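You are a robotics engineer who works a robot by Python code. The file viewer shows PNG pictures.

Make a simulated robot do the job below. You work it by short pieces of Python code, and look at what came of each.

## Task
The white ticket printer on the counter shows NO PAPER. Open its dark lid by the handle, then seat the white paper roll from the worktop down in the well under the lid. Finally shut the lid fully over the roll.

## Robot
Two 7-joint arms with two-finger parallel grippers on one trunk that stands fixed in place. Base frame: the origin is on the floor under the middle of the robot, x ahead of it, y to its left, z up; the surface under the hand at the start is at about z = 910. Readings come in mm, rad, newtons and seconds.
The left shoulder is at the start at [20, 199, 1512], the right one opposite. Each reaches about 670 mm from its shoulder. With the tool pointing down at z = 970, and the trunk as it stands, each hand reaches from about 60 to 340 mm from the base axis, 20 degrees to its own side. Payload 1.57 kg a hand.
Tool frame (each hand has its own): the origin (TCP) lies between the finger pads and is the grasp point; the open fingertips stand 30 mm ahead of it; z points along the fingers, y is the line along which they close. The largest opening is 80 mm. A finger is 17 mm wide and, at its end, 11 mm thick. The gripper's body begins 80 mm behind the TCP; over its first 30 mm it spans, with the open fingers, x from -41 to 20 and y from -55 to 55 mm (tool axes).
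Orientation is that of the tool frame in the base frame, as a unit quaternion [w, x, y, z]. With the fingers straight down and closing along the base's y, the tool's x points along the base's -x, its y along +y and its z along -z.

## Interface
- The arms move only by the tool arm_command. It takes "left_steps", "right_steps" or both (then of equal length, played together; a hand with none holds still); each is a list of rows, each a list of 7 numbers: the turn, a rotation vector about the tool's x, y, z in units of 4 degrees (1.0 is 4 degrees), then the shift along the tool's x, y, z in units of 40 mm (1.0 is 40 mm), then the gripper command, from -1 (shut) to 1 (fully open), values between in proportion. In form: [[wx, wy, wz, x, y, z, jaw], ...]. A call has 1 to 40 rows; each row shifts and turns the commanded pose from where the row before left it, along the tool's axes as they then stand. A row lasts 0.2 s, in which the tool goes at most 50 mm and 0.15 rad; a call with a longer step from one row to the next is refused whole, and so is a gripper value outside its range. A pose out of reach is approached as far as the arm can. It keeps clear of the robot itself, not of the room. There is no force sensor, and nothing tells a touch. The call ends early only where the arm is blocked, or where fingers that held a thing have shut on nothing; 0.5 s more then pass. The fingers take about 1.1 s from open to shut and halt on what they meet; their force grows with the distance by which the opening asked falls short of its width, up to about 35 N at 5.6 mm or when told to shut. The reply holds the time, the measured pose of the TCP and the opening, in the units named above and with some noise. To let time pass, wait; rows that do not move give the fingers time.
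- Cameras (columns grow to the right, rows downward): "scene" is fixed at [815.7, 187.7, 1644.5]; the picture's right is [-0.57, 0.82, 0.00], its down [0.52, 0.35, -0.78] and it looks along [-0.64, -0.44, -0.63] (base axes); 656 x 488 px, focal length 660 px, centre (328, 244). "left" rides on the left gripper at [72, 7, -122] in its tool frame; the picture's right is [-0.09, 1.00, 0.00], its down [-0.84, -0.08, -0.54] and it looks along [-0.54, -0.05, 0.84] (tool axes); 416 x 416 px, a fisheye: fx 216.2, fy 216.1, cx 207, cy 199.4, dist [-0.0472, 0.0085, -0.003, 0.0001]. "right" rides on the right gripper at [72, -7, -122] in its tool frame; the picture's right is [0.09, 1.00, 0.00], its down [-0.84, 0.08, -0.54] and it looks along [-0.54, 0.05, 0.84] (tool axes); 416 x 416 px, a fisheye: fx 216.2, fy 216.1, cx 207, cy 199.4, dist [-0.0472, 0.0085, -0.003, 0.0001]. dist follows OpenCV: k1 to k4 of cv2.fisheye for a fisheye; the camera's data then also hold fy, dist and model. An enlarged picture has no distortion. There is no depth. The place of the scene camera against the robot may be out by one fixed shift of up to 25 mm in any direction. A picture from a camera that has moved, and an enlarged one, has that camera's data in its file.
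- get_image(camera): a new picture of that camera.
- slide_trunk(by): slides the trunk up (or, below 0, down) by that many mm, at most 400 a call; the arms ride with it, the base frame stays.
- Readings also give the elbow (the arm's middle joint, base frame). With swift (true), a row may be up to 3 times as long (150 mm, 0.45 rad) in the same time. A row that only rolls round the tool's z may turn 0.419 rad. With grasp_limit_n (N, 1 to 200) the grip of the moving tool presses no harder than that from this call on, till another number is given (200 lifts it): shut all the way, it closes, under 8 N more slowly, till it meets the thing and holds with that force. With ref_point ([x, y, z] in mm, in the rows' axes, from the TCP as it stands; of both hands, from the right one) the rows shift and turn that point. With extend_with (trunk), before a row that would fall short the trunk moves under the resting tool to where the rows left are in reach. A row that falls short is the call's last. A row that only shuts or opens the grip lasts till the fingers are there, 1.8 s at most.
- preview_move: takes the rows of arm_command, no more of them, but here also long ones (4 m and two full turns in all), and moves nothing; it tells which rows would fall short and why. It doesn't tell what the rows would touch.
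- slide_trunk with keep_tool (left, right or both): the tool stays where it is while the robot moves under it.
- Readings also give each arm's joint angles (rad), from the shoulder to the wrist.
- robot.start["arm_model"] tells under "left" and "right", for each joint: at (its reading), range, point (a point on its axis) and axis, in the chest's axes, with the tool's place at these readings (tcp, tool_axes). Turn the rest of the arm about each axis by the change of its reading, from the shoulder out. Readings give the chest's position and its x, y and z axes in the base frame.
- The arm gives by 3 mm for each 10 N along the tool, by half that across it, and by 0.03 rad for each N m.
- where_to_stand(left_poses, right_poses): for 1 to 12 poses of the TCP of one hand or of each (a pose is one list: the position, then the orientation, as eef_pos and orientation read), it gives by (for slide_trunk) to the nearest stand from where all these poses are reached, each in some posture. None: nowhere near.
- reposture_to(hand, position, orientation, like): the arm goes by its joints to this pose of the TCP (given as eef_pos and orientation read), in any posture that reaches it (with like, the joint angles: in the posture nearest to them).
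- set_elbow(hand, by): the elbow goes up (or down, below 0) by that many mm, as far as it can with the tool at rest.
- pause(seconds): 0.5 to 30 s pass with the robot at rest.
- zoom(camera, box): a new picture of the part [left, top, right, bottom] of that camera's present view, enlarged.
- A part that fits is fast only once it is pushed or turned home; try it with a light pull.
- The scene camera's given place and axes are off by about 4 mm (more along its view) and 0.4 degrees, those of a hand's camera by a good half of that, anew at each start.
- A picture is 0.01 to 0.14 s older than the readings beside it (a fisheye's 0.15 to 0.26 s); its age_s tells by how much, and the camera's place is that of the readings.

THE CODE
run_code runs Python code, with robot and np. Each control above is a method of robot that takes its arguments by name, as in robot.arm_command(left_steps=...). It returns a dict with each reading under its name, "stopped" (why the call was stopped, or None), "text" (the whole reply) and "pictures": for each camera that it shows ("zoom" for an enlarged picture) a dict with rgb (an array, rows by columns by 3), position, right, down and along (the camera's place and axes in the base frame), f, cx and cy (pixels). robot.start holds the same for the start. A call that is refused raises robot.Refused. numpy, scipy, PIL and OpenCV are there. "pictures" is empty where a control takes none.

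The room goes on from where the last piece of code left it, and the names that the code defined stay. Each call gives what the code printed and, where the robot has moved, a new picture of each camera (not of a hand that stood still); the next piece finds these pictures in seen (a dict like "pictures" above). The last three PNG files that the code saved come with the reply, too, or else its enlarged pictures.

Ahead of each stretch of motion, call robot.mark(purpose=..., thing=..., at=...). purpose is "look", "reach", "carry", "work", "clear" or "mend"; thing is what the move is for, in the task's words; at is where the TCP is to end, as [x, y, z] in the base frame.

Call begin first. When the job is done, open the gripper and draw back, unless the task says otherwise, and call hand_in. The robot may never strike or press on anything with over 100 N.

Request:
begin()

```text
The code runs in /workdir/runs/start0.
time_s: 0.0
left_eef_pos: [296.3, -1.9, 1354.8]
left_orientation: [0.0, 0.0, 1.0, 0.001]
left_finger_gap: 80.1
left_joint angles: [1.368, 0.093, -1.126, 1.689, 1.403, -2.011, 1.513]
left_elbow: [257.5, 194.5, 1475.0]
right_eef_pos: [281.3, -296.2, 1327.1]
right_orientation: [-0.001, 0.0, 1.0, -0.001]
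right_finger_gap: 80.0
right_joint angles: [0.754, 1.134, -0.466, 2.075, 1.438, -2.011, 0.73]
right_elbow: [112.7, -407.9, 1446.8]
trunk travel left (down, up): [-887.0, 353.0]
chest position: [0.8, 0.1, 1511.5]
chest axes: [[1.0, -0.0002, 0.0], [0.0002, 1.0, 0.0], [0.0, 0.0, 1.0]]
at 0 s; pictures: scene, right, left
```

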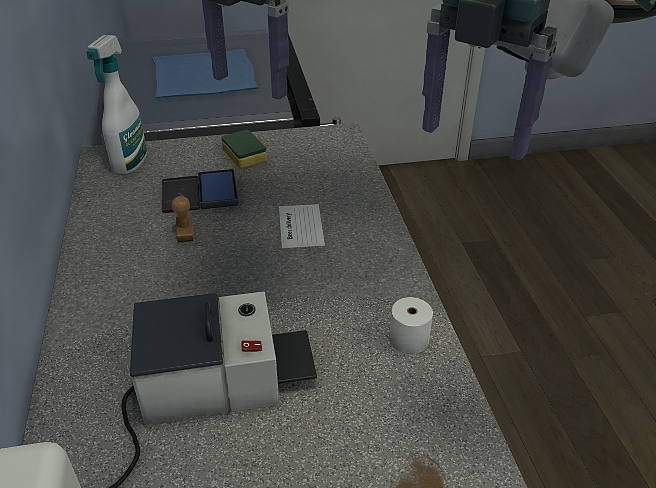

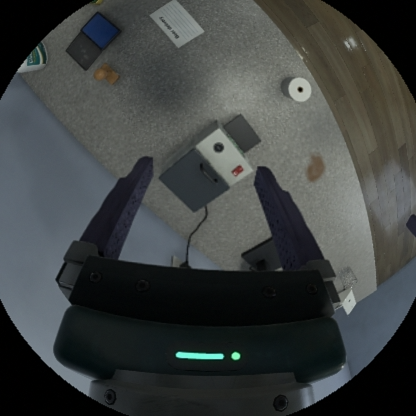

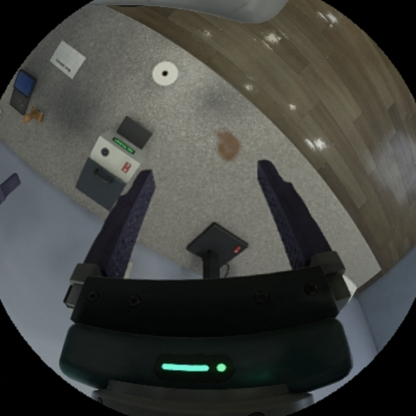

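```python
import json
s=robot.start
print(s.keys())
for k,v in s.items():
    if k not in('pictures','text'): print(k,v)
for k,p in s['pictures'].items():
    print(k,{a:b for a,b in p.items() if a!='rgb'})
z=robot.zoom(camera='scene',box=[110,270,330,435])
print({a:b for a,b in z['pictures']['zoom'].items() if a!='rgb'})
z2=robot.zoom(camera='scene',box=[360,280,470,365])
z3=robot.zoom(camera='right',box=[150,105,270,225])
```

```text
dict_keys(['stopped', 'text', 'time_s', 'left_eef_pos', 'left_orientation', 'left_finger_gap', 'left_joint angles', 'left_elbow', 'right_eef_pos', 'right_orientation', 'right_finger_gap', 'right_joint angles', 'right_elbow', 'trunk travel left (down, up)', 'chest position', 'chest axes', 'pictures', 'arm_model'])
stopped None
time_s 0.0
left_eef_pos [296.3, -1.9, 1354.8]
left_orientation [0.0, 0.0, 1.0, 0.001]
left_finger_gap 80.1
left_joint angles [1.368, 0.093, -1.126, 1.689, 1.403, -2.011, 1.513]
left_elbow [257.5, 194.5, 1475.0]
right_eef_pos [281.3, -296.2, 1327.1]
right_orientation [-0.001, 0.0, 1.0, -0.001]
right_finger_gap 80.0
right_joint angles [0.754, 1.134, -0.466, 2.075, 1.438, -2.011, 0.73]
right_elbow [112.7, -407.9, 1446.8]
trunk travel left (down, up) [-887.0, 353.0]
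chest position [0.8, 0.1, 1511.5]
chest axes [[1.0, -0.0002, 0.0], [0.0002, 1.0, 0.0], [0.0, 0.0, 1.0]]
arm_model {'left': {'at': [1.36816, 0.0932, -1.12609, 1.68948, 1.40307, -2.0101, 1.51303], 'range': [[-1.15192, 2.96706], [-0.40143, 2.56563], [-2.56563, 2.56563], [0.03491, 2.51327], [-2.86234, 2.86234], [-2.00713, 2.00713], [-3.00197, 3.00197]], 'point': [[20.0, 137.8, 0.0], [20.0, 198.9, 0.0], [90.0, 205.6, -14.4], [257.7, 197.7, -37.4], [287.3, 133.4, -11.3], [295.1, -2.2, 52.6], [295.1, -2.2, -2.4]], 'axis': [[0.0, -1.0, 0.0], [0.2013, 0.0, 0.9795], [-0.9753, -0.0931, 0.2005], [-0.1425, -0.4283, -0.8923], [-0.0522, 0.9036, -0.4253], [-0.9983, -0.0576, 0.0], [0.0, 0.0001, 1.0]], 'slides': [False, False, False, False, False, False, False], 'tcp': [295.1, -2.2, -157.4], 'tool_axes': [[-1.0, 0.0001, 0.0], [0.0001, 1.0, -0.0001], [0.0, -0.0001, -1.0]]}, 'right': {'at': [0.75346, 1.13394, -0.46583, 2.07485, 1.43867, -2.00992, 0.72885], 'range': [[-1.15192, 2.96706], [-0.40143, 2.56563], [-2.56563, 2.56563], [0.03491, 2.51327], [-2.86234, 2.86234], [-2.00713, 2.00713], [-3.00197, 3.00197]], 'point': [[20.0, -137.8, 0.0], [20.0, -198.9, 0.0], [40.8, -264.0, -22.1], [113.6, -410.7, -65.6], [179.7, -386.4, -38.7], [281.0, -295.7, 25.0], [281.0, -295.8, -30.0]], 'axis': [[0.0, -1.0, 0.0], [-0.7294, 0.0, -0.6841], [0.2895, -0.9061, -0.3086], [-0.2263, -0.3781, 0.8977], [0.6746, 0.604, 0.4244], [0.6667, -0.7453, 0.0009], [-0.0001, -0.0013, -1.0]], 'slides': [False, False, False, False, False, False, False], 'tcp': [281.0, -296.0, -185.0], 'tool_axes': [[-1.0, -0.001, 0.0001], [-0.001, 1.0, -0.0013], [-0.0001, -0.0013, -1.0]]}}
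scene {'position': array([ 815.7,  187.7, 1644.5]), 'right': array([-0.5651,  0.825 ,  0.    ]), 'down': array([ 0.5175,  0.3545, -0.7788]), 'along': array([-0.6426, -0.4401, -0.6272]), 'f': 660.4, 'cx': 328.0, 'cy': 244.0, 'age_s': 0.022}
right {'position': array([ 207.3, -302.8, 1446.9]), 'right': array([-9.270e-02,  9.957e-01, -4.000e-04]), 'down': array([0.8369, 0.0782, 0.5418]), 'along': array([ 0.5395,  0.0499, -0.8405]), 'f': 216.2, 'cx': 207.0, 'cy': 199.4, 'fy': 216.1, 'dist': array([-0.0472,  0.0085, -0.003 ,  0.0001]), 'model': 'fisheye', 'age_s': 0.227}
left {'position': array([ 224.5,    5.2, 1475.5]), 'right': array([0.0931, 0.9956, 0.0011]), 'down': array([ 0.8369, -0.0788,  0.5416]), 'along': array([ 0.5394, -0.0494, -0.8407]), 'f': 216.2, 'cx': 207.0, 'cy': 199.4, 'fy': 216.1, 'dist': array([-0.0472,  0.0085, -0.003 ,  0.0001]), 'model': 'fisheye', 'age_s': 0.194}
{'position': array([ 815.7,  187.7, 1644.5]), 'right': array([-0.5651,  0.825 ,  0.    ]), 'down': array([ 0.5175,  0.3545, -0.7788]), 'along': array([-0.6426, -0.4401, -0.6272]), 'f': 1953.3, 'cx': 647.4, 'cy': -76.9, 'age_s': 0.022}
at 0 s; pictures: 002_zoom.png, 003_zoom.png, 004_zoom.png
```

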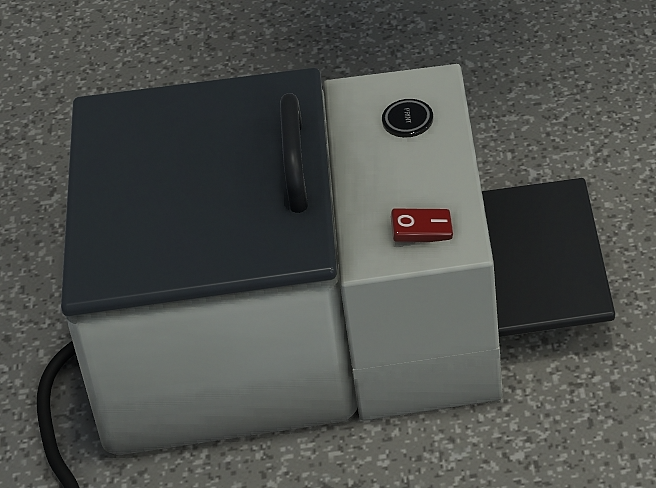

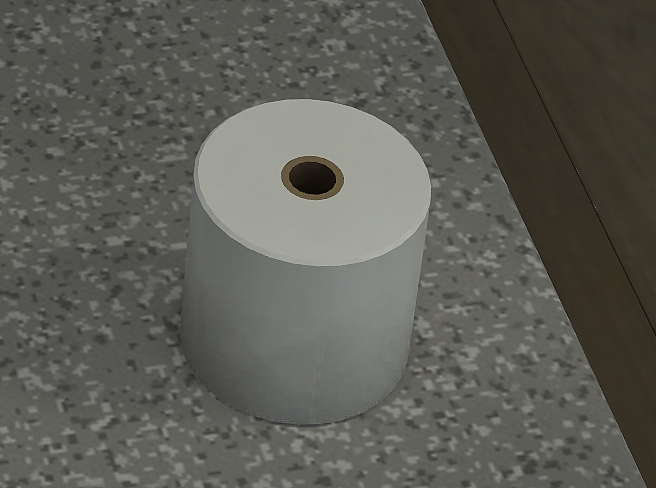

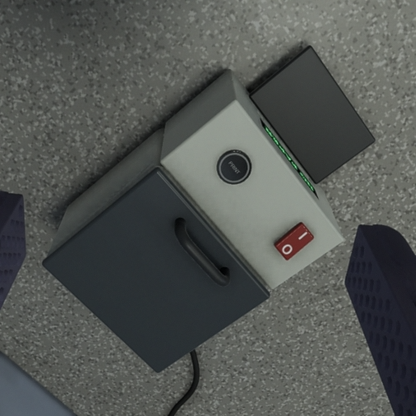

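```python
from PIL import Image, ImageDraw
import cv2
from scipy.spatial.transform import Rotation as R
def ray(p,u,v):
    if p.get('model')=='fisheye':
        K=np.array([[p['f'],0,p['cx']],[0,p['fy'],p['cy']],[0,0,1.]])
        x,y=cv2.fisheye.undistortPoints(np.array([[[u,v]]],float),K,np.array(p['dist'],float))[0,0]
    else:
        x=(u-p['cx'])/p['f']; y=(v-p['cy'])/p.get('fy',p['f'])
    d=x*np.array(p['right'])+y*np.array(p['down'])+np.array(p['along'])
    return np.array(p['position'],float),d/np.linalg.norm(d)
def proj(p,X):
    d=np.array(X,float)-p['position']
    c=np.array([d@p['right'],d@p['down'],d@p['along']])
    if p.get('model')=='fisheye':
        K=np.array([[p['f'],0,p['cx']],[0,p['fy'],p['cy']],[0,0,1.]])
        return cv2.fisheye.distortPoints(np.array([[c[:2]/c[2]]]),K,np.array(p['dist'],float))[0,0]
    return np.array([p['cx']+p['f']*c[0]/c[2],p['cy']+p.get('fy',p['f'])*c[1]/c[2]])
def onz(p,u,v,z):
    o,d=ray(p,u,v); return o+d*(z-o[2])/d[2]
def tri(*obs):
    A=np.zeros((3,3));b=np.zeros(3);rs=[]
    for p,u,v in obs:
        o,d=ray(p,u,v);M=np.eye(3)-np.outer(d,d);A+=M;b+=M@o;rs.append((o,M))
    X=np.linalg.solve(A,b)
    return X.round(1),[round(float(np.linalg.norm(M@(X-o))),1) for o,M in rs]
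def save(p,name,sc=2):
    im=Image.fromarray(p['rgb']); im=im.resize((im.width*sc,im.height*sc),Image.LANCZOS); im.save(name)
np.set_printoptions(suppress=True,precision=3)
zS=z['pictures']['zoom'];zSroll=z2['pictures']['zoom'];zR=z3['pictures']['zoom']
zL=robot.zoom(camera='left',box=[65,110,165,210])['pictures']['zoom']
zLroll=robot.zoom(camera='left',box=[130,40,200,110])['pictures']['zoom']
zRroll=robot.zoom(camera='right',box=[262,54,332,124])['pictures']['zoom']
print({a:b for a,b in zL.items() if a!='rgb'})
save(zL,'a.png');save(zR,'b.png')
Image.fromarray(np.hstack([zLroll['rgb'],zRroll['rgb']])).save('c.png')
```

```text
{'position': array([ 224.5,    5.2, 1475.5]), 'right': array([0.093, 0.996, 0.001]), 'down': array([ 0.837, -0.079,  0.542]), 'along': array([ 0.539, -0.049, -0.841]), 'f': 620.5, 'cx': 538.3, 'cy': 358.9, 'age_s': 0.194}
at 0 s; pictures: a.png, b.png, c.png
```

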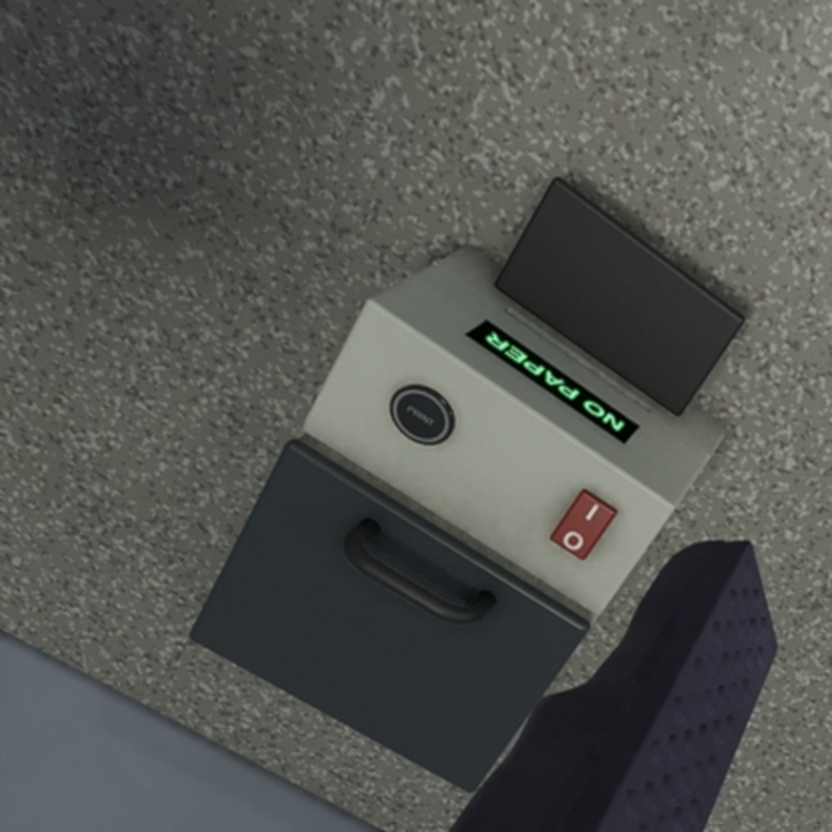

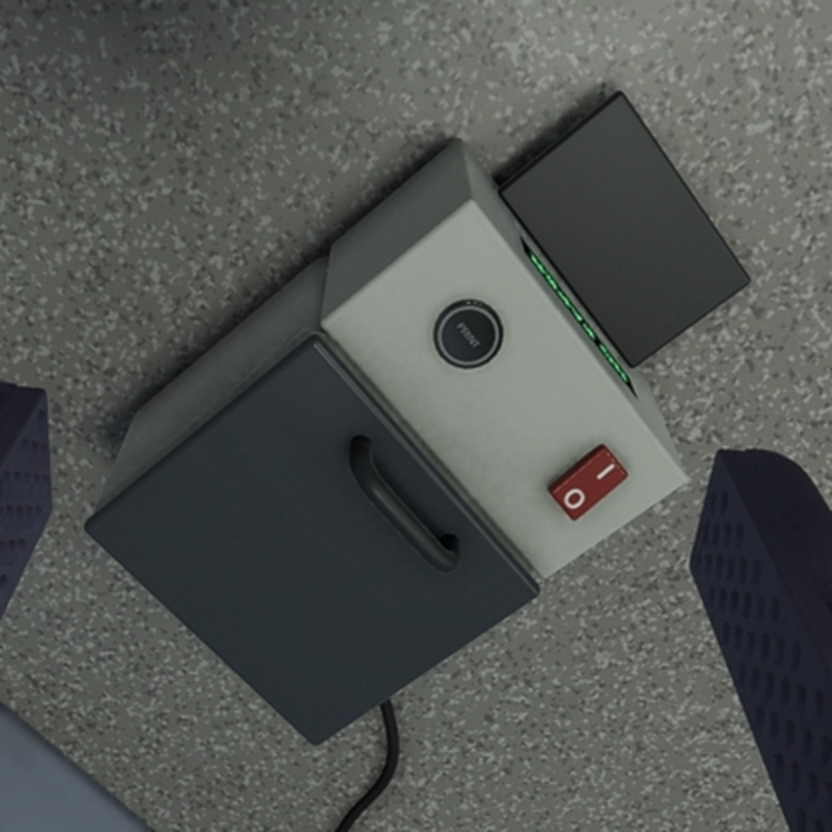

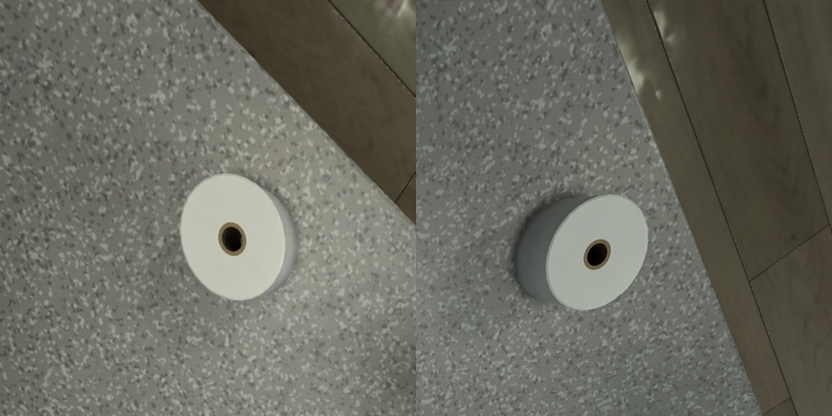

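```python
pts={'lid_fp':((321,71),(297,441),(316,337)),
'lid_fs':((336,270),(587,627),(536,592)),
'lid_bp':((74,98),(191,637),(86,526)),
'lid_bs':((62,308),(472,792),(316,745)),
'body_fp':((460,64),(370,300),(473,199)),
'body_fs':((494,264),(673,503),(690,480)),
'print':((408,116),(421,414),(468,335)),
'O':((405.5,220),(573,541),(574,497)),
'tray_p':((584,179),(556,179),(621,93)),
'tray_s':((614,314),(744,319),(749,280)),
}
for k,(a,b,c) in pts.items():
    b=np.array(b)/2;c=np.array(c)/2
    X,e=tri((zL,*b),(zR,*c))
    o,d=ray(zS,*a); off=(np.eye(3)-np.outer(d,d))@(X-o)
    print(k,X,e,tri((zS,*a),(zL,*b),(zR,*c)),off)
X,e=tri((zLroll,232.5,239),(zRroll,597-416,254.5));print(X,e,tri((zLroll,232.5,239),(zRroll,597-416,254.5),(zSroll,312.5,178)))
o,d=ray(zSroll,312.5,178); print((np.eye(3)-np.outer(d,d))@(X-o))
```

```text
lid_fp [ 365.5 -314.9 1005.7] [2.6, 2.6] (array([ 358.9, -309.9, 1022.6]), [3.6, 6.7, 4.8]) [ 14.88    0.976 -11.822]
lid_fs [ 456.3 -226.  1007.4] [2.6, 2.6] (array([ 446.4, -223.6, 1023.8]), [3.6, 6.7, 5.4]) [ 16.997   1.972 -11.537]
lid_bp [ 443.3 -394.1 1009.8] [3.1, 3.1] (array([ 435.7, -388.1, 1024.2]), [3.0, 6.2, 4.2]) [13.51   1.529 -9.77 ]
lid_bs [ 534.9 -304.4 1009. ] [2.9, 2.9] (array([ 523.7, -300.5, 1024.1]), [3.0, 6.5, 4.7]) [ 16.665   2.648 -10.02 ]
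body_fp [ 316.5 -267.3 1001.6] [2.7, 2.7] (array([ 312.5, -264.7, 1015.4]), [3.2, 6.0, 4.1]) [ 10.931   2.017 -10.272]
body_fs [ 406.9 -176.4 1002.2] [1.9, 1.9] (array([ 400.5, -176.1, 1015.4]), [3.0, 5.4, 4.2]) [12.133  3.061 -9.852]
print [ 360.3 -263.5 1003.9] [2.3, 2.3] (array([ 355. , -260.9, 1018. ]), [3.2, 5.8, 4.2]) [ 12.067   1.919 -10.329]
O [ 415.4 -218.6 1009.1] [3.0, 3.0] (array([ 408.2, -217.1, 1023.6]), [3.3, 6.5, 4.8]) [ 13.505   2.837 -10.805]
tray_p [ 291.3 -213.4  931.4] [2.5, 2.5] (array([ 287.9, -212.1,  947.5]), [3.3, 6.1, 4.2]) [ 11.44    3.755 -10.894]
tray_s [ 354.  -151.   929.3] [2.5, 2.5] (array([ 348.4, -151.5,  947.3]), [3.5, 6.6, 4.8]) [ 13.714   5.497 -11.962]
[199.2 -88.3 966. ] [2.0, 2.0] (array([198.5, -90.6, 981.2]), [6.0, 4.1, 3.7])
[  9.168   6.326 -11.274]
at 0 s; pictures: none, as the robot has not moved
```

```python
zSl=robot.zoom(camera='scene',box=[380,10,590,166])['pictures']['zoom']
zSr=robot.zoom(camera='scene',box=[175,0,325,112])['pictures']['zoom']
zSh=robot.zoom(camera='scene',box=[150,280,260,362])['pictures']['zoom']
for nm,p,T in(('l',zSl,s['left_eef_pos']),('r',zSr,s['right_eef_pos'])):
    for sg in(-1,1):
        print(nm,sg,proj(p,np.array(T)+[0,sg*45.5,-30]))
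save(zSl,'a.png');save(zSr,'b.png');save(zSh,'c.png')
```

```text
l -1 [159.659 397.613]
l 1 [440.377 486.605]
r -1 [179.66  361.458]
r 1 [440.165 447.28 ]
at 0 s; pictures: a.png, b.png, c.png
```

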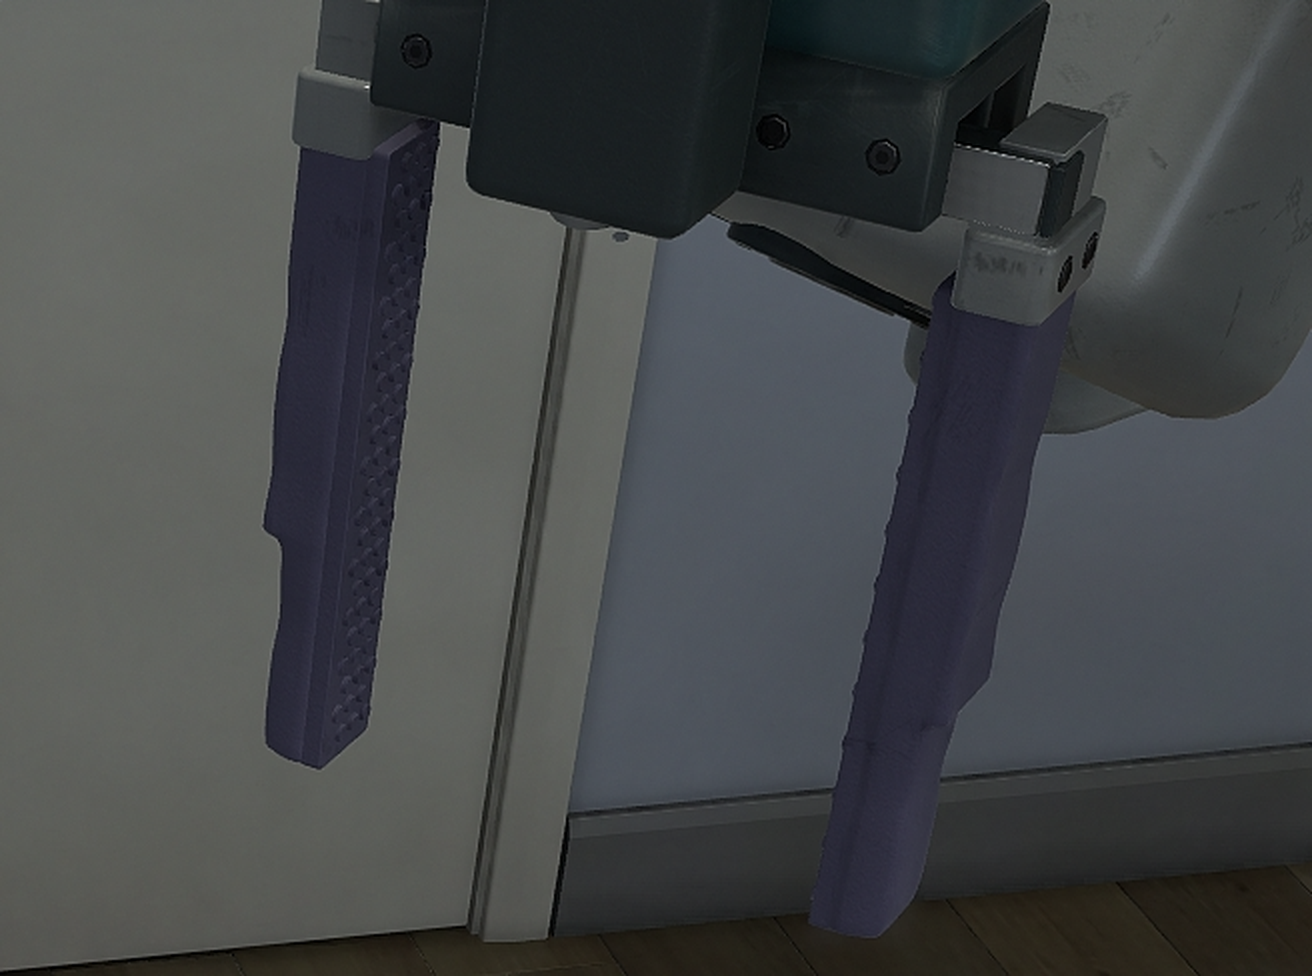

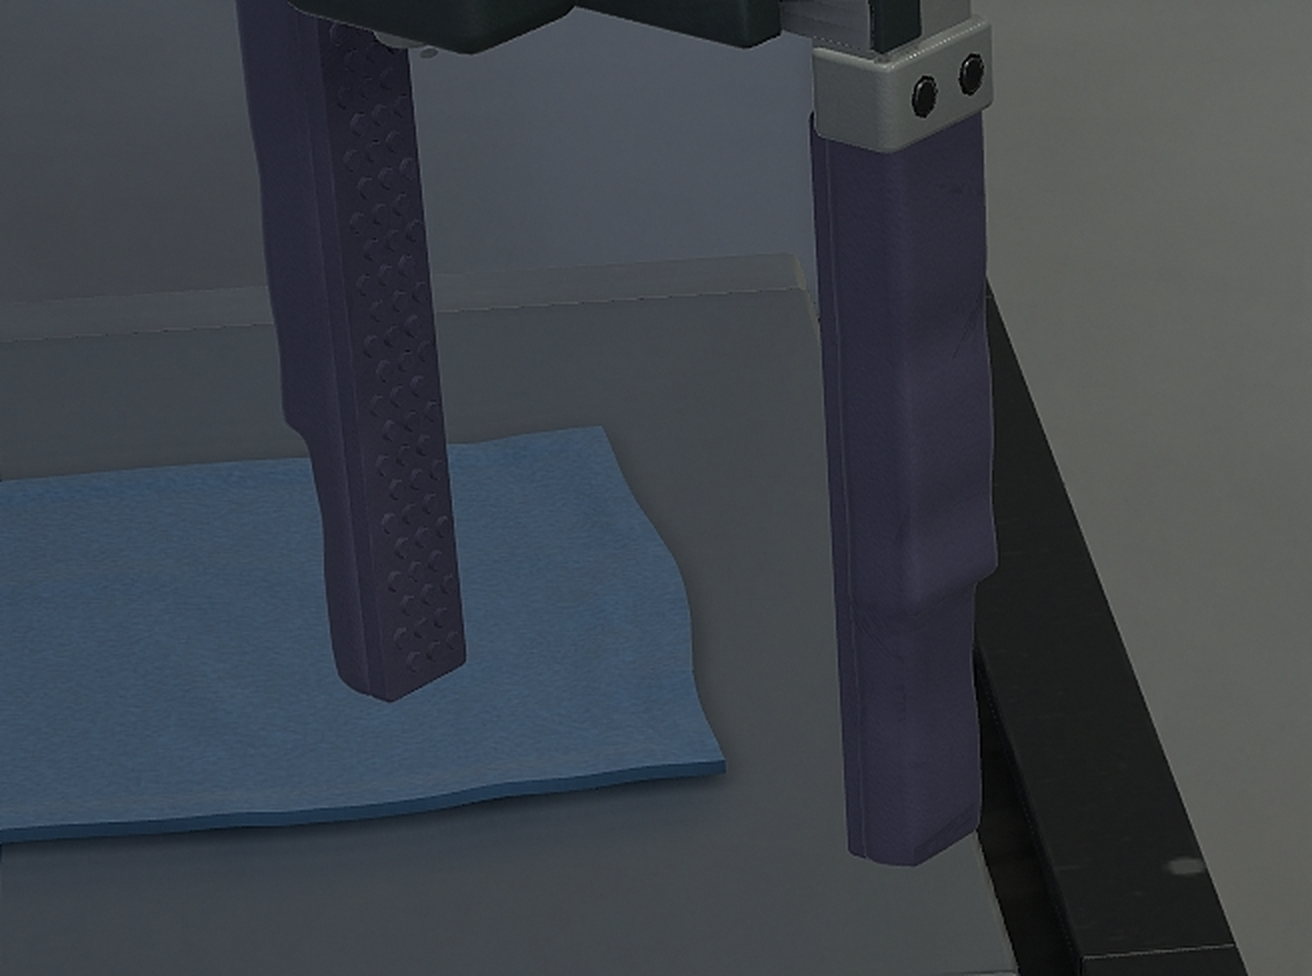

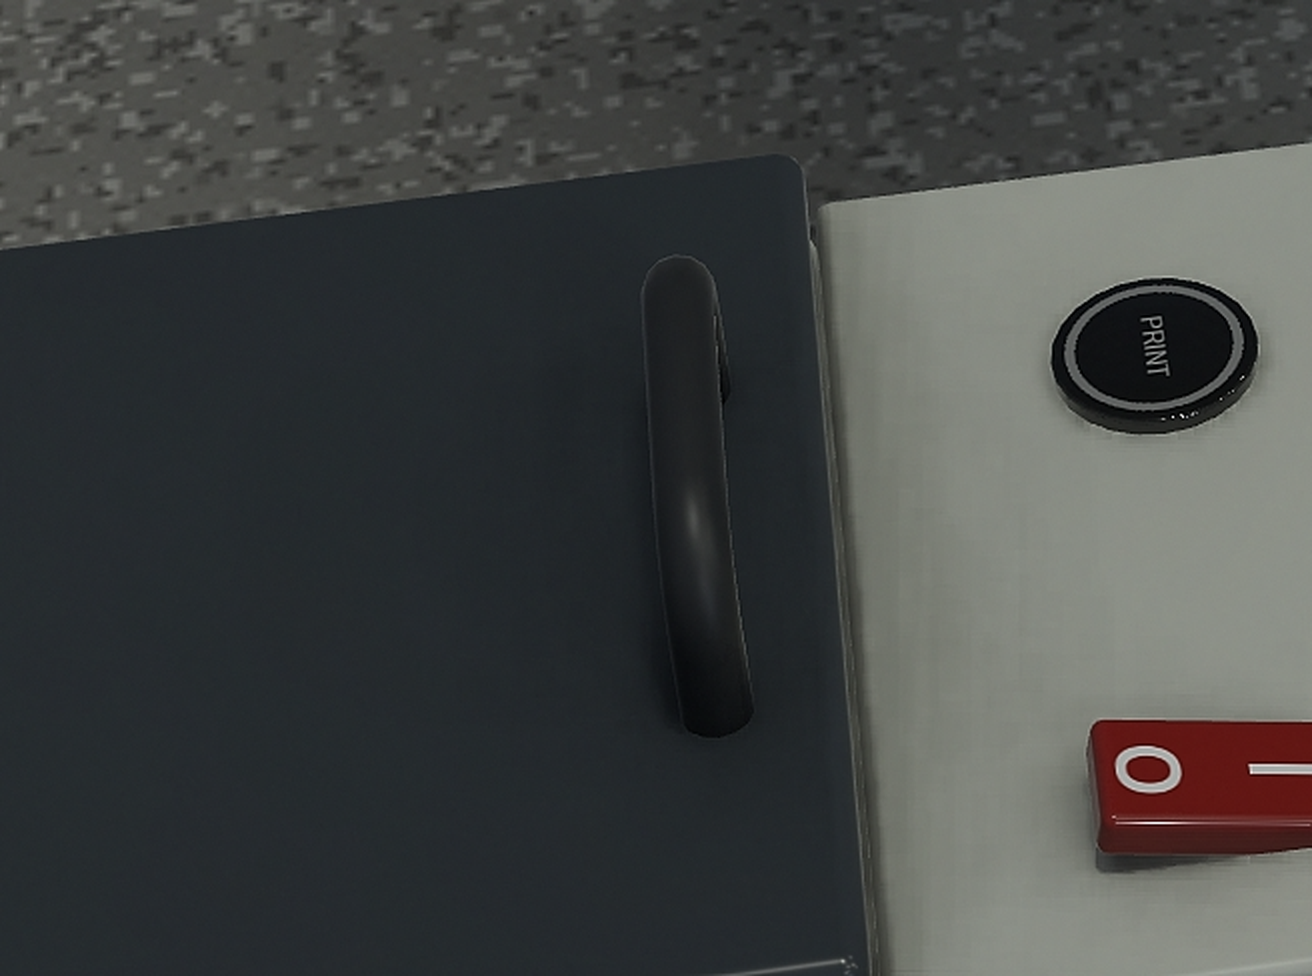

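```python
from scipy.optimize import least_squares
for p in (zS,zSroll,zSl,zSr,zSh,s['pictures']['scene']): p['cam']='scene'
for p in (zL,zLroll,s['pictures']['left']): p['cam']='left'
for p in (zR,zRroll,s['pictures']['right']): p['cam']='right'
CAL={c:np.zeros(6) for c in('scene','left','right')}
def corr(p,cal=None):
    c=(cal or CAL)[p['cam']]
    M=np.array([p['right'],p['down'],p['along']]).T
    U,_,Vt=np.linalg.svd(M);M=U@Vt
    q=dict(p);q['position']=np.array(p['position'])+M@c[:3]
    M2=M@R.from_rotvec(np.radians(c[3:])).as_matrix()
    q['right'],q['down'],q['along']=M2.T
    return q
OBS=[];KNOWN=[]
for k,(a,b,c) in pts.items():
    OBS+= [(k,zS,np.array(a,float)),(k,zL,np.array(b)/2),(k,zR,np.array(c)/2)]
OBS+=[('roll',zLroll,np.array([232.5,239])),('roll',zRroll,np.array([181,254.5])),('roll',zSroll,np.array([312.5,178]))]
TL=np.array(s['left_eef_pos']);TR=np.array(s['right_eef_pos'])
for p,T,l in((zSl,TL,[(321,769),(367,728),(809,925)]),(zSr,TR,[(390,702),(466,663),(849,853)])):
    for o,uv in zip(([8.5,-40,-30],[-8.5,-40,-30],[8.5,40,-30]),l):
        KNOWN.append((T+o,p,np.array(uv)/2))
LEVEL=[['lid_fp','lid_fs','lid_bp','lid_bs'],['body_fp','body_fs'],['tray_p','tray_s']]
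def BA(verbose=True):
    global CAL,P
    names=sorted({o[0] for o in OBS})
    X0=[tri(*[(corr(p),*uv) for k,p,uv in OBS if k==n])[0] for n in names]
    cams=['scene','left','right']
    def unpack(x):
        return {c:x[6*i:6*i+6] for i,c in enumerate(cams)},{n:x[18+3*i:21+3*i] for i,n in enumerate(names)}
    def res(x):
        cal,PP=unpack(x);r=[];cache={}
        def cc(p):
            if id(p) not in cache: cache[id(p)]=corr(p,cal)
            return cache[id(p)]
        for k,p,uv in OBS:
            q=cc(p);dep=(PP[k]-q['position'])@q['along']
            r+=list((proj(q,PP[k])-uv)*dep/q['f']/0.8)
        for X,p,uv in KNOWN:
            q=cc(p);dep=(X-q['position'])@q['along']
            r+=list((proj(q,X)-uv)*dep/q['f']/1.0)
        r+=list(cal['scene']/[15,15,15,.3,.3,.3])
        for c in cams[1:]: r+=list(cal[c]/[1.6,1.6,2.2,.2,.2,.2])
        for L in LEVEL:
            zz=np.array([PP[n][2] for n in L]);r+=list((zz-zz.mean())/0.7)
        return np.array(r)
    x0=np.concatenate([CAL[c] for c in cams]+X0)
    o=least_squares(res,x0,loss='soft_l1')
    CAL,P=unpack(o.x)
    sd=np.sqrt(np.diag(np.linalg.inv(o.jac.T@o.jac)));sc,sp=unpack(sd)
    if verbose:
        print('rms',np.sqrt((o.fun**2).mean()))
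        for c in cams: print(c,CAL[c],sc[c])
        for n in names: print(n,P[n].round(1),sp[n].round(1))
BA()
```

```text
rms 0.4886036486594628
scene [ -3.877  11.989 -19.316   0.01    0.098  -0.013] [3.044 2.706 3.021 0.211 0.223 0.157]
left [-0.336 -1.093 -0.019  0.173 -0.076  0.049] [1.372 1.807 1.585 0.215 0.15  0.155]
right [ 0.154  1.274 -0.978 -0.146  0.006 -0.056] [1.365 1.86  1.511 0.218 0.162 0.171]
O [ 414.1 -218.3 1011.3] [1.6 1.5 2.5]
body_fp [ 315.8 -267.1 1002.9] [1.8 1.6 2.5]
body_fs [ 406.2 -176.2 1002.8] [1.7 1.4 2.5]
lid_bp [ 442.5 -394.3 1011.2] [1.7 2.2 2.5]
lid_bs [ 533.  -304.2 1011.3] [1.7 1.8 2.5]
lid_fp [ 363.4 -313.  1010.8] [1.7 1.8 2.5]
lid_fs [ 453.6 -225.1 1011.2] [1.7 1.6 2.4]
print [ 359.4 -263.2 1005.5] [1.7 1.6 2.5]
roll [198.7 -88.5 968.4] [2.1 1.4 2.9]
tray_p [ 290.5 -213.2  933.1] [1.9 1.6 2.9]
tray_s [ 352.6 -151.1  932.9] [1.8 1.5 2.9]
at 0 s; pictures: none, as the robot has not moved
```

```python
def Z(cam,box):
    p=robot.zoom(camera=cam,box=[int(b) for b in box])['pictures']['zoom'];p['cam']=cam;return p
def frame():
    global ew,ef,O,ez
    w=(P['lid_fs']-P['lid_fp'])+(P['lid_bs']-P['lid_bp'])+(P['body_fs']-P['body_fp'])
    f=(P['body_fs']-P['lid_bs'])+(P['body_fp']-P['lid_bp'])
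    w=w+np.array([f[1],-f[0],0]);w[2]=0
    ew=w/np.linalg.norm(w);ez=np.array([0,0,1.]);ef=np.cross(ez,ew)
    O=(P['lid_bs']+P['lid_bp'])/2;O[2]=0
frame()
def toP(X): d=np.array(X)-O;return np.array([d@ew,d@ef,d[2]])
def frP(w,f,z): return O+w*ew+f*ef+z*ez
print(ew,ef,O)
for k in P: print(k,toP(P[k]).round(1))
hl=proj(corr(s['pictures']['left']),frP(0,100,1022));hr=proj(corr(s['pictures']['right']),frP(0,100,1022))
zLh=Z('left',[hl[0]-25,hl[1]-25,hl[0]+25,hl[1]+25]);zRh=Z('right',[hr[0]-30,hr[1]-30,hr[0]+30,hr[1]+30])
def bright(a,g=0.6): return (255*(a/255.)**g).astype(np.uint8)
im=Image.fromarray(bright(np.hstack([zLh['rgb'],zRh['rgb']])));im.resize((1664,832),Image.LANCZOS).save('a.png')
S=corr(s['pictures']['scene'])
for uv in((80,148),(25,440),(356,125),(525,487)): print('edge',toP(onz(S,*uv,910)))
for uv in((501,401),(360,418),(108,452)): print('foot',toP(onz(corr(zS),*uv,910)))
q=corr(zSroll)
for uv in((194,178),(431,187),(305,99),(320,266)): print('rolltop',onz(q,*uv,P['roll'][2])-P['roll'],np.linalg.norm(onz(q,*uv,P['roll'][2])-P['roll']))
for uv in((181,335),(295,424),(400,378)): print('rollbot',np.linalg.norm((onz(q,*uv,910)-P['roll'])[:2]))
```

```text
[0.71  0.704 0.   ] [-0.704  0.71   0.   ] [ 487.785 -349.22     0.   ]
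O [  39.9  144.8 1011.3]
body_fp [ -64.2  179.5 1002.9]
body_fs [  64.   180.2 1002.8]
lid_bp [ -63.8   -0.1 1011.2]
lid_bs [  63.8    0.1 1011.3]
lid_fp [ -62.8  113.3 1010.8]
lid_fs [  63.2  112.2 1011.2]
print [ -30.6  151.5 1005.5]
roll [-21.5 388.7 968.4]
tray_p [-44.2 235.5 933.1]
tray_s [ 43.7 235.9 932.9]
edge [-691.461 -160.224  910.   ]
edge [  60.798 -151.943  910.   ]
edge [-684.551  451.158  910.   ]
edge [241.058 460.188 910.   ]
foot [ 65.78  178.915 910.   ]
foot [ 63.61  114.264 910.   ]
foot [ 61.809   1.42  910.   ]
rolltop [ 17.048 -25.051   0.   ] 30.301322801365043
rolltop [-14.045  26.039   0.   ] 29.585579634709514
rolltop [-24.454 -15.859   0.   ] 29.145940652171667
rolltop [26.189 16.135  0.   ] 30.760860366571002
rollbot 30.08794508665347
rollbot 30.489289883489427
rollbot 29.616141161944824
at 0 s; pictures: a.png
```

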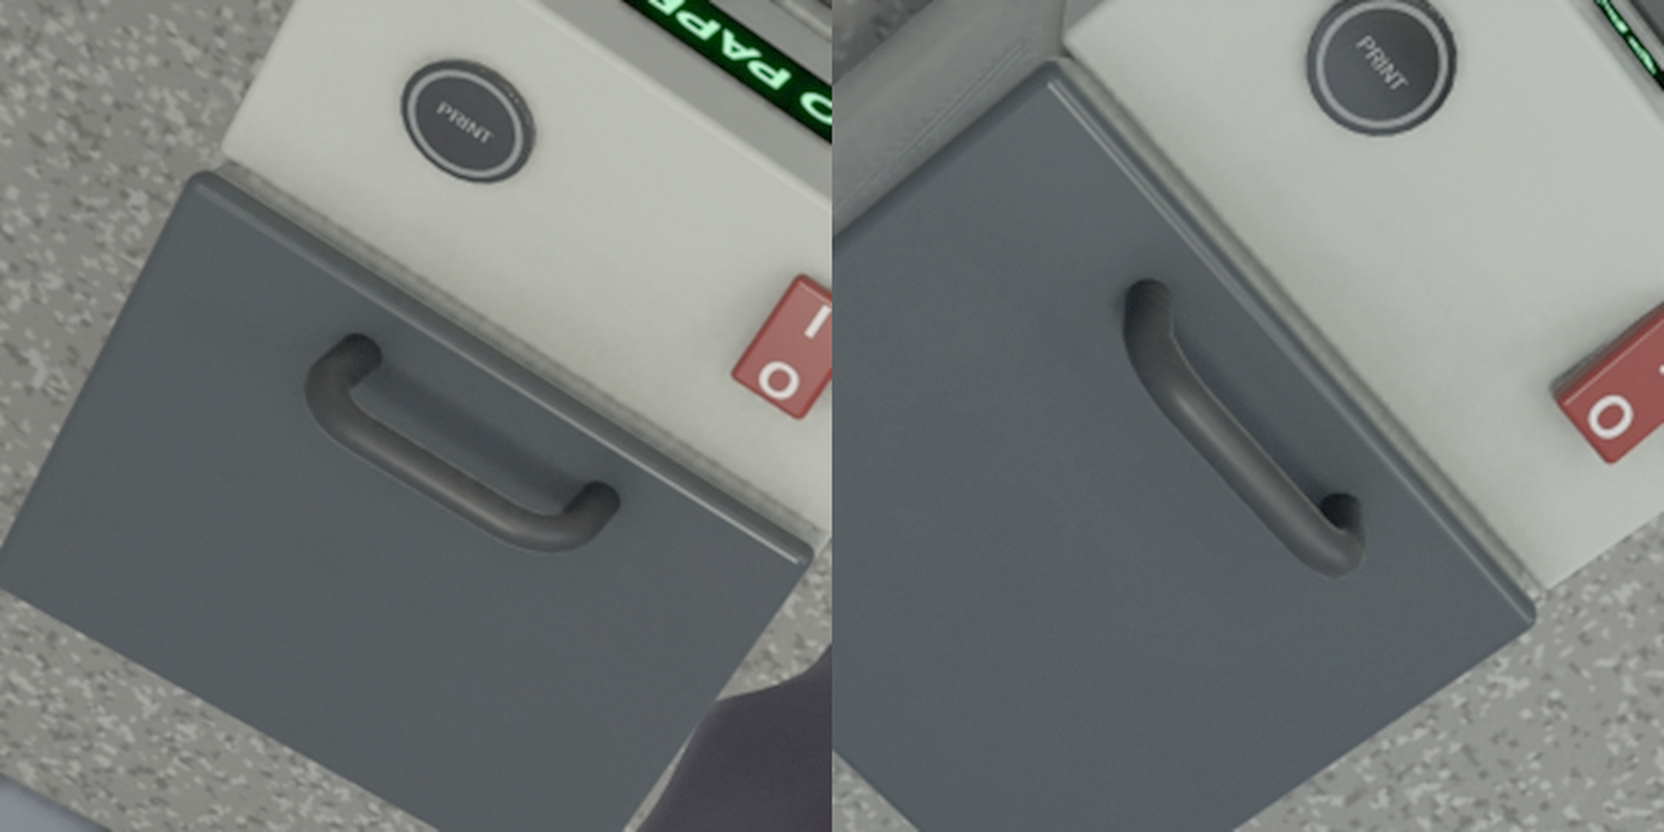

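```python
qL,qR,qS=corr(zLh),corr(zRh),corr(zSh)
zl=1011.2
for q,uv in((qL,(360,354)),(qL,(599,502)),(qR,(1148-832,300)),(qR,(1340-832,513)),(qS,(717,712))):
    print('foot',toP(onz(q,uv[0]/2,uv[1]/2,zl)))
def onf(q,u,v,f):
    o,d=ray(q,u,v);t=(f-(o-O)@ef)/(d@ef);return toP(o+t*d)
def onw(q,u,v,w):
    o,d=ray(q,u,v);t=(w-(o-O)@ew)/(d@ew);return toP(o+t*d)
for f in(98,99,100,101):
    print(f,onf(qL,430/2,474/2,f),onf(qR,(1243-832)/2,470/2,f),onf(qS,687/2,430/2,f))
print('thick',toP(onz(qS,649/2,430/2,1032)),toP(onz(qS,724/2,425/2,1032)))
zSk=Z('scene',[115,345,225,427])
save({'rgb':bright(zSk['rgb'],.8)},'a.png')
```

```text
foot [ -25.803   96.867 1011.2  ]
foot [  24.583   96.562 1011.2  ]
foot [ -24.657   98.781 1011.2  ]
foot [  25.905   98.809 1011.2  ]
foot [  23.523   99.352 1011.2  ]
98 [  -1.168   98.    1033.738] [   0.577   98.    1032.517] [ -19.632   98.    1012.275]
99 [  -0.982   99.    1035.037] [  -0.682   99.    1035.661] [  -4.905   99.    1026.616]
100 [  -0.797  100.    1036.336] [  -1.94   100.    1038.804] [   9.821  100.    1040.957]
101 [  -0.611  101.    1037.636] [  -3.198  101.    1041.948] [  24.548  101.    1055.297]
thick [  -0.127   95.27  1032.   ] [   0.577  103.408 1032.   ]
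at 0 s; pictures: a.png
```

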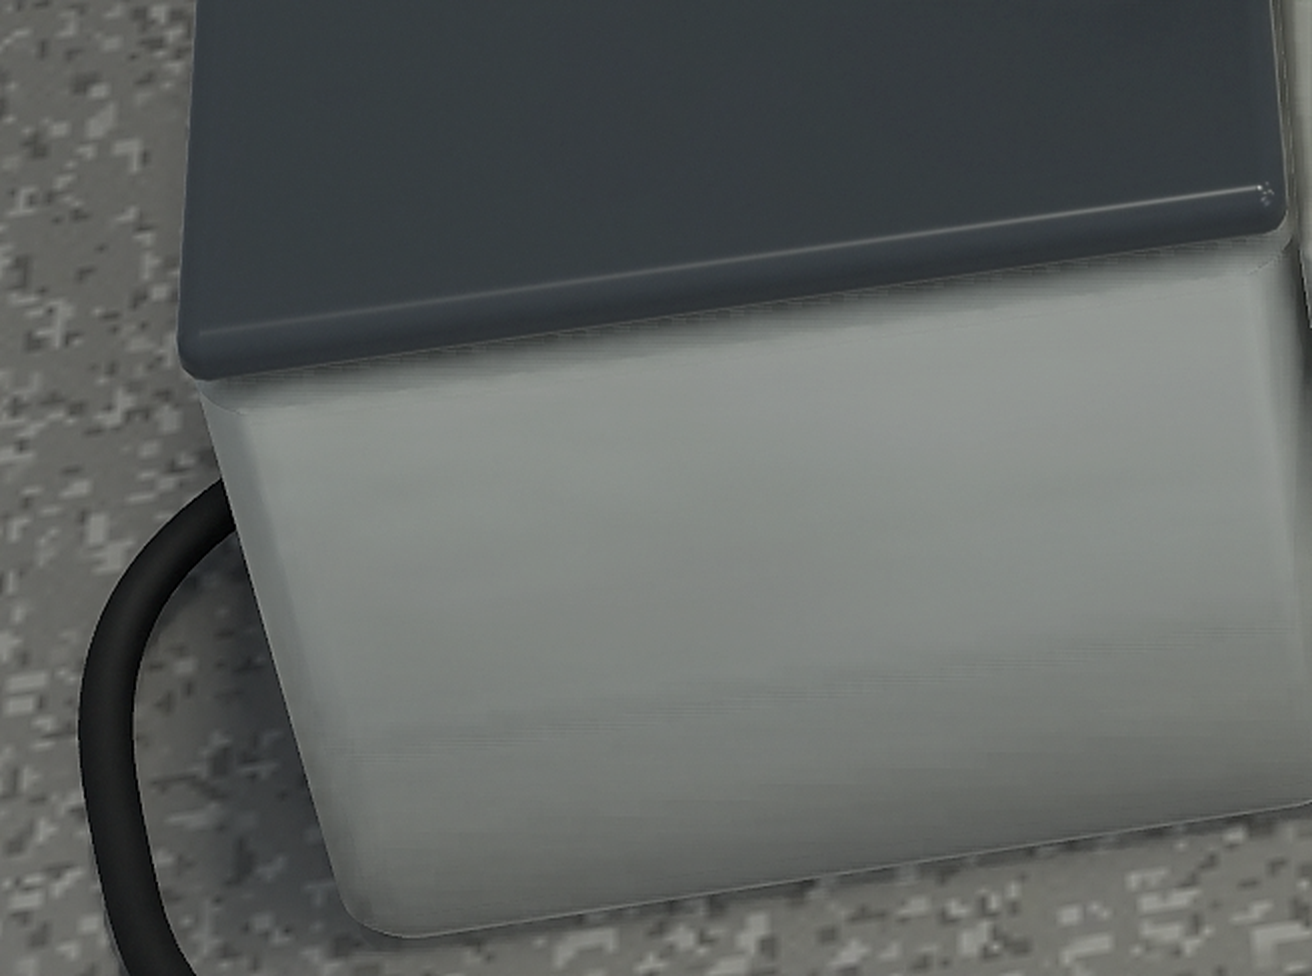

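```python
a=Z('scene',[440,0,656,160]);b=Z('left',[110,0,310,120])
o,d=ray(S,570,75)
for x in(150,100,50,0,-50): print(o+d*(x-o[0])/d[0])
Lq=corr(s['pictures']['left'])
for uv in((230,22),(275,15),(150,6)):
    o,d=ray(Lq,*uv);print(uv,[ (o+d*(x-o[0])/d[0]).round() for x in(120,80,40)])
AM=s['arm_model']
def FK(h,q,chest):
    m=AM[h];Rm=np.eye(3);t=np.zeros(3);pp=[]
    for i in range(7):
        p=np.array(m['point'][i]);ax=np.array(m['axis'][i]);ax=ax/np.linalg.norm(ax)
        pp.append(Rm@p+t+chest)
        Ri=R.from_rotvec(ax*(q[i]-m['at'][i])).as_matrix()
        t=Rm@(p-Ri@p)+t;Rm=Rm@Ri
    return Rm@np.array(m['tcp'])+t+chest,Rm@np.array(m['tool_axes']).T,pp
for e in(0.035,0.2,0.4,0.6,0.8,1.0,1.5,2.0,2.5):
    q=np.array(AM['right']['at']);q[3]=e
    _,_,pp=FK('right',q,np.zeros(3));print(e,np.linalg.norm(pp[5]-pp[1]))
```

```text
[ 150.      38.735 1348.765]
[ 100.      27.189 1327.023]
[  50.      15.644 1305.282]
[   0.       4.099 1283.54 ]
[ -50.      -7.446 1261.799]
(230, 22) [array([ 120.,   53., 1102.]), array([ 80.,  71., 958.]), array([ 40.,  90., 814.])]
(275, 15) [array([ 120.,  113., 1160.]), array([  80.,  155., 1038.]), array([ 40., 197., 916.])]
(150, 6) [array([ 120.,  -48., 1231.]), array([  80.,  -69., 1137.]), array([  40.,  -90., 1043.])]
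0.035 460.92822207215943
0.2 463.0178437855984
0.4 461.3349573262803
0.6 455.04987946196763
0.8 444.22571806514566
1.0 428.97119981570484
1.5 372.5642219852582
2.0 293.08380150511556
2.5 195.5800759648659
at 0 s; pictures: 014_zoom.png, 015_zoom.png
```

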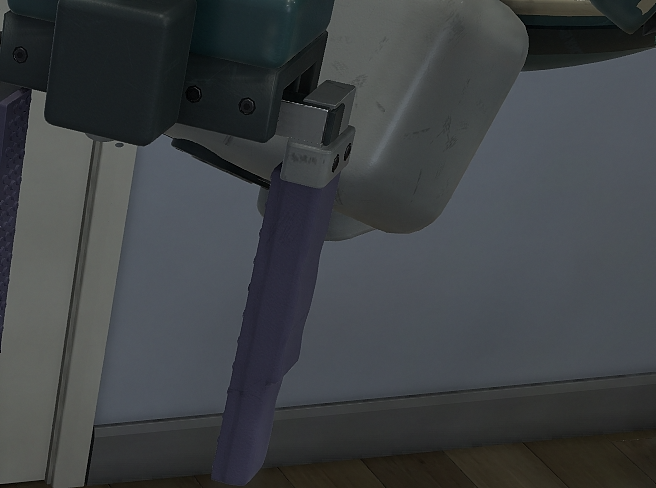

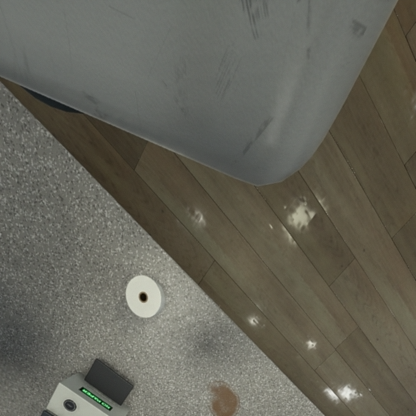

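```python
from scipy.spatial.transform import Slerp
def q2R(q): return R.from_quat([q[1],q[2],q[3],q[0]]).as_matrix()
def R2q(M): x,y,z_,w=R.from_matrix(M).as_quat();return [w,x,y,z_]
LAST=s
def cur(h='right'): return np.array(LAST[h+'_eef_pos'],float),q2R(LAST[h+'_orientation'])
def jaw(mm): return float(np.clip(mm/40-1,-1,1))
def rows_of(path,start):
    p0,R0=start;rows=[]
    for p,Rm,g in path:
        rows.append([float(v) for v in list(np.degrees(R.from_matrix(R0.T@Rm).as_rotvec())/4)+list(R0.T@(p-p0)/40)]+[jaw(g)])
        p0,R0=p,Rm
    return rows
def line(a,b,n,g0,g1=None,ease=True):
    g1=g0 if g1 is None else g1
    sl=Slerp([0,1],R.from_matrix([a[1],b[1]]));out=[]
    for i in range(1,n+1):
        t=i/n;u=0.5*t+0.5*(3*t*t-2*t**3) if ease else t
        out.append((a[0]+(b[0]-a[0])*u,sl(min(u,1)).as_matrix(),g0+(g1-g0)*t))
    return out
def show(r):
    global LAST
    LAST=r
    print('stopped',r['stopped'],'t',r['time_s'])
    for k in('right_eef_pos','right_orientation','right_finger_gap','right_joint angles','right_elbow','left_eef_pos','chest position'):
        if k in r: print(' ',k,r[k])
def rot(ax,deg): return R.from_rotvec(np.array(ax)*np.radians(deg)).as_matrix()
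HINGE=np.array([0.,1005.]);BAR=np.array([99.,1035.]);BW=0.
def barpos(th):
    c,s_=np.cos(np.radians(th)),np.sin(np.radians(th));d=BAR-HINGE
    return frP(BW,HINGE[0]+c*d[0]-s_*d[1],HINGE[1]+s_*d[0]+c*d[1])
def oriH(phi,psi):
    R0=np.array([-ew,ef,-ez]).T
    return rot(ew,-phi)@rot(ef,-psi)@R0
def lidpose(th,phi,psi,depth=11,back=0):
    M=oriH(phi,psi);return barpos(th)-M[:,2]*(30-depth+back),M
def P7(pm): return [float(v) for v in list(pm[0])+R2q(pm[1])]
for th,phi,psi in((0,14,28),(50,13,28),(90,12,28),(95,12,28),(100,11,28),(100,11,35),(105,8,38)):
    p,M=lidpose(th,phi,psi);wr=p-210*M[:,2]
    print(th,p,toP(wr),np.linalg.norm(wr[:2]-[20,-199]),robot.where_to_stand(right_poses=[P7((p,M))])['text'])
```

```text
0 [ 408.863 -282.348 1051.278] [-107.509  147.915 1231.189] 311.7072844308595 by: -100.0
50 [ 450.16  -323.966 1116.468] [-107.509   86.139 1297.135] 369.57675445451105 by: -200.0
90 [ 500.128 -374.322 1120.409] [-107.509   12.039 1301.777] 440.39246261358426 by: None
95 [ 506.125 -380.366 1117.418] [-107.509    3.524 1298.785] 448.59731957351846 by: None
100 [ 512.118 -386.405 1113.754] [-107.509   -8.155 1295.767] 459.87042495106505 by: None
100 [ 510.876 -387.963 1112.564] [-131.349  -10.942 1281.426] 457.02590541359973 by: None
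105 [ 516.473 -394.738 1107.689] [-140.986  -29.486 1271.56 ] 473.35112900780456 by: None
at 0 s; pictures: scene
```

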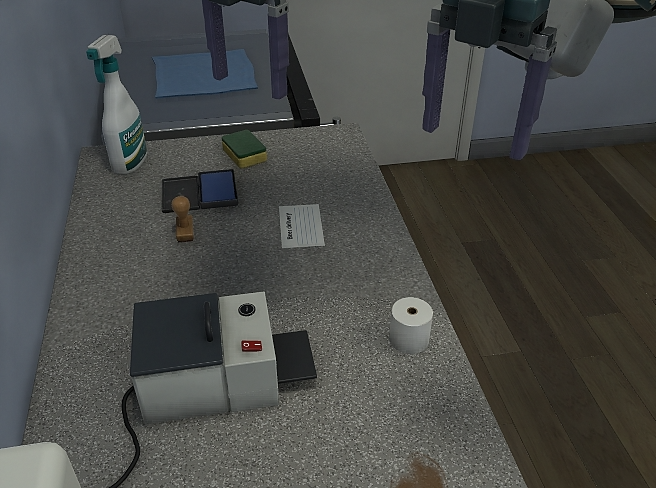

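```python
def prev(poses,dz=0,g=30):
    path=[(p+[0,0,dz],M,g) for p,M in poses]
    r=robot.preview_move(right_steps=rows_of(path,cur()));return r
for dz in(150,200):
    r=prev([lidpose(0,14,28,back=50)]+[lidpose(t,14-t*.03,28) for t in(0,20,40,60,70,80,85,90,95,100)],dz)
    print(dz,r['text'])
for phi in(15,20,25,30):
    print(phi,robot.where_to_stand(right_poses=[P7(lidpose(90,phi,28))])['text'])
```

```text
150 every row is in reach
200 every row is in reach
15 by: -200.0
20 by: -200.0
25 by: -200.0
30 by: -200.0
at 0 s; pictures: scene
```

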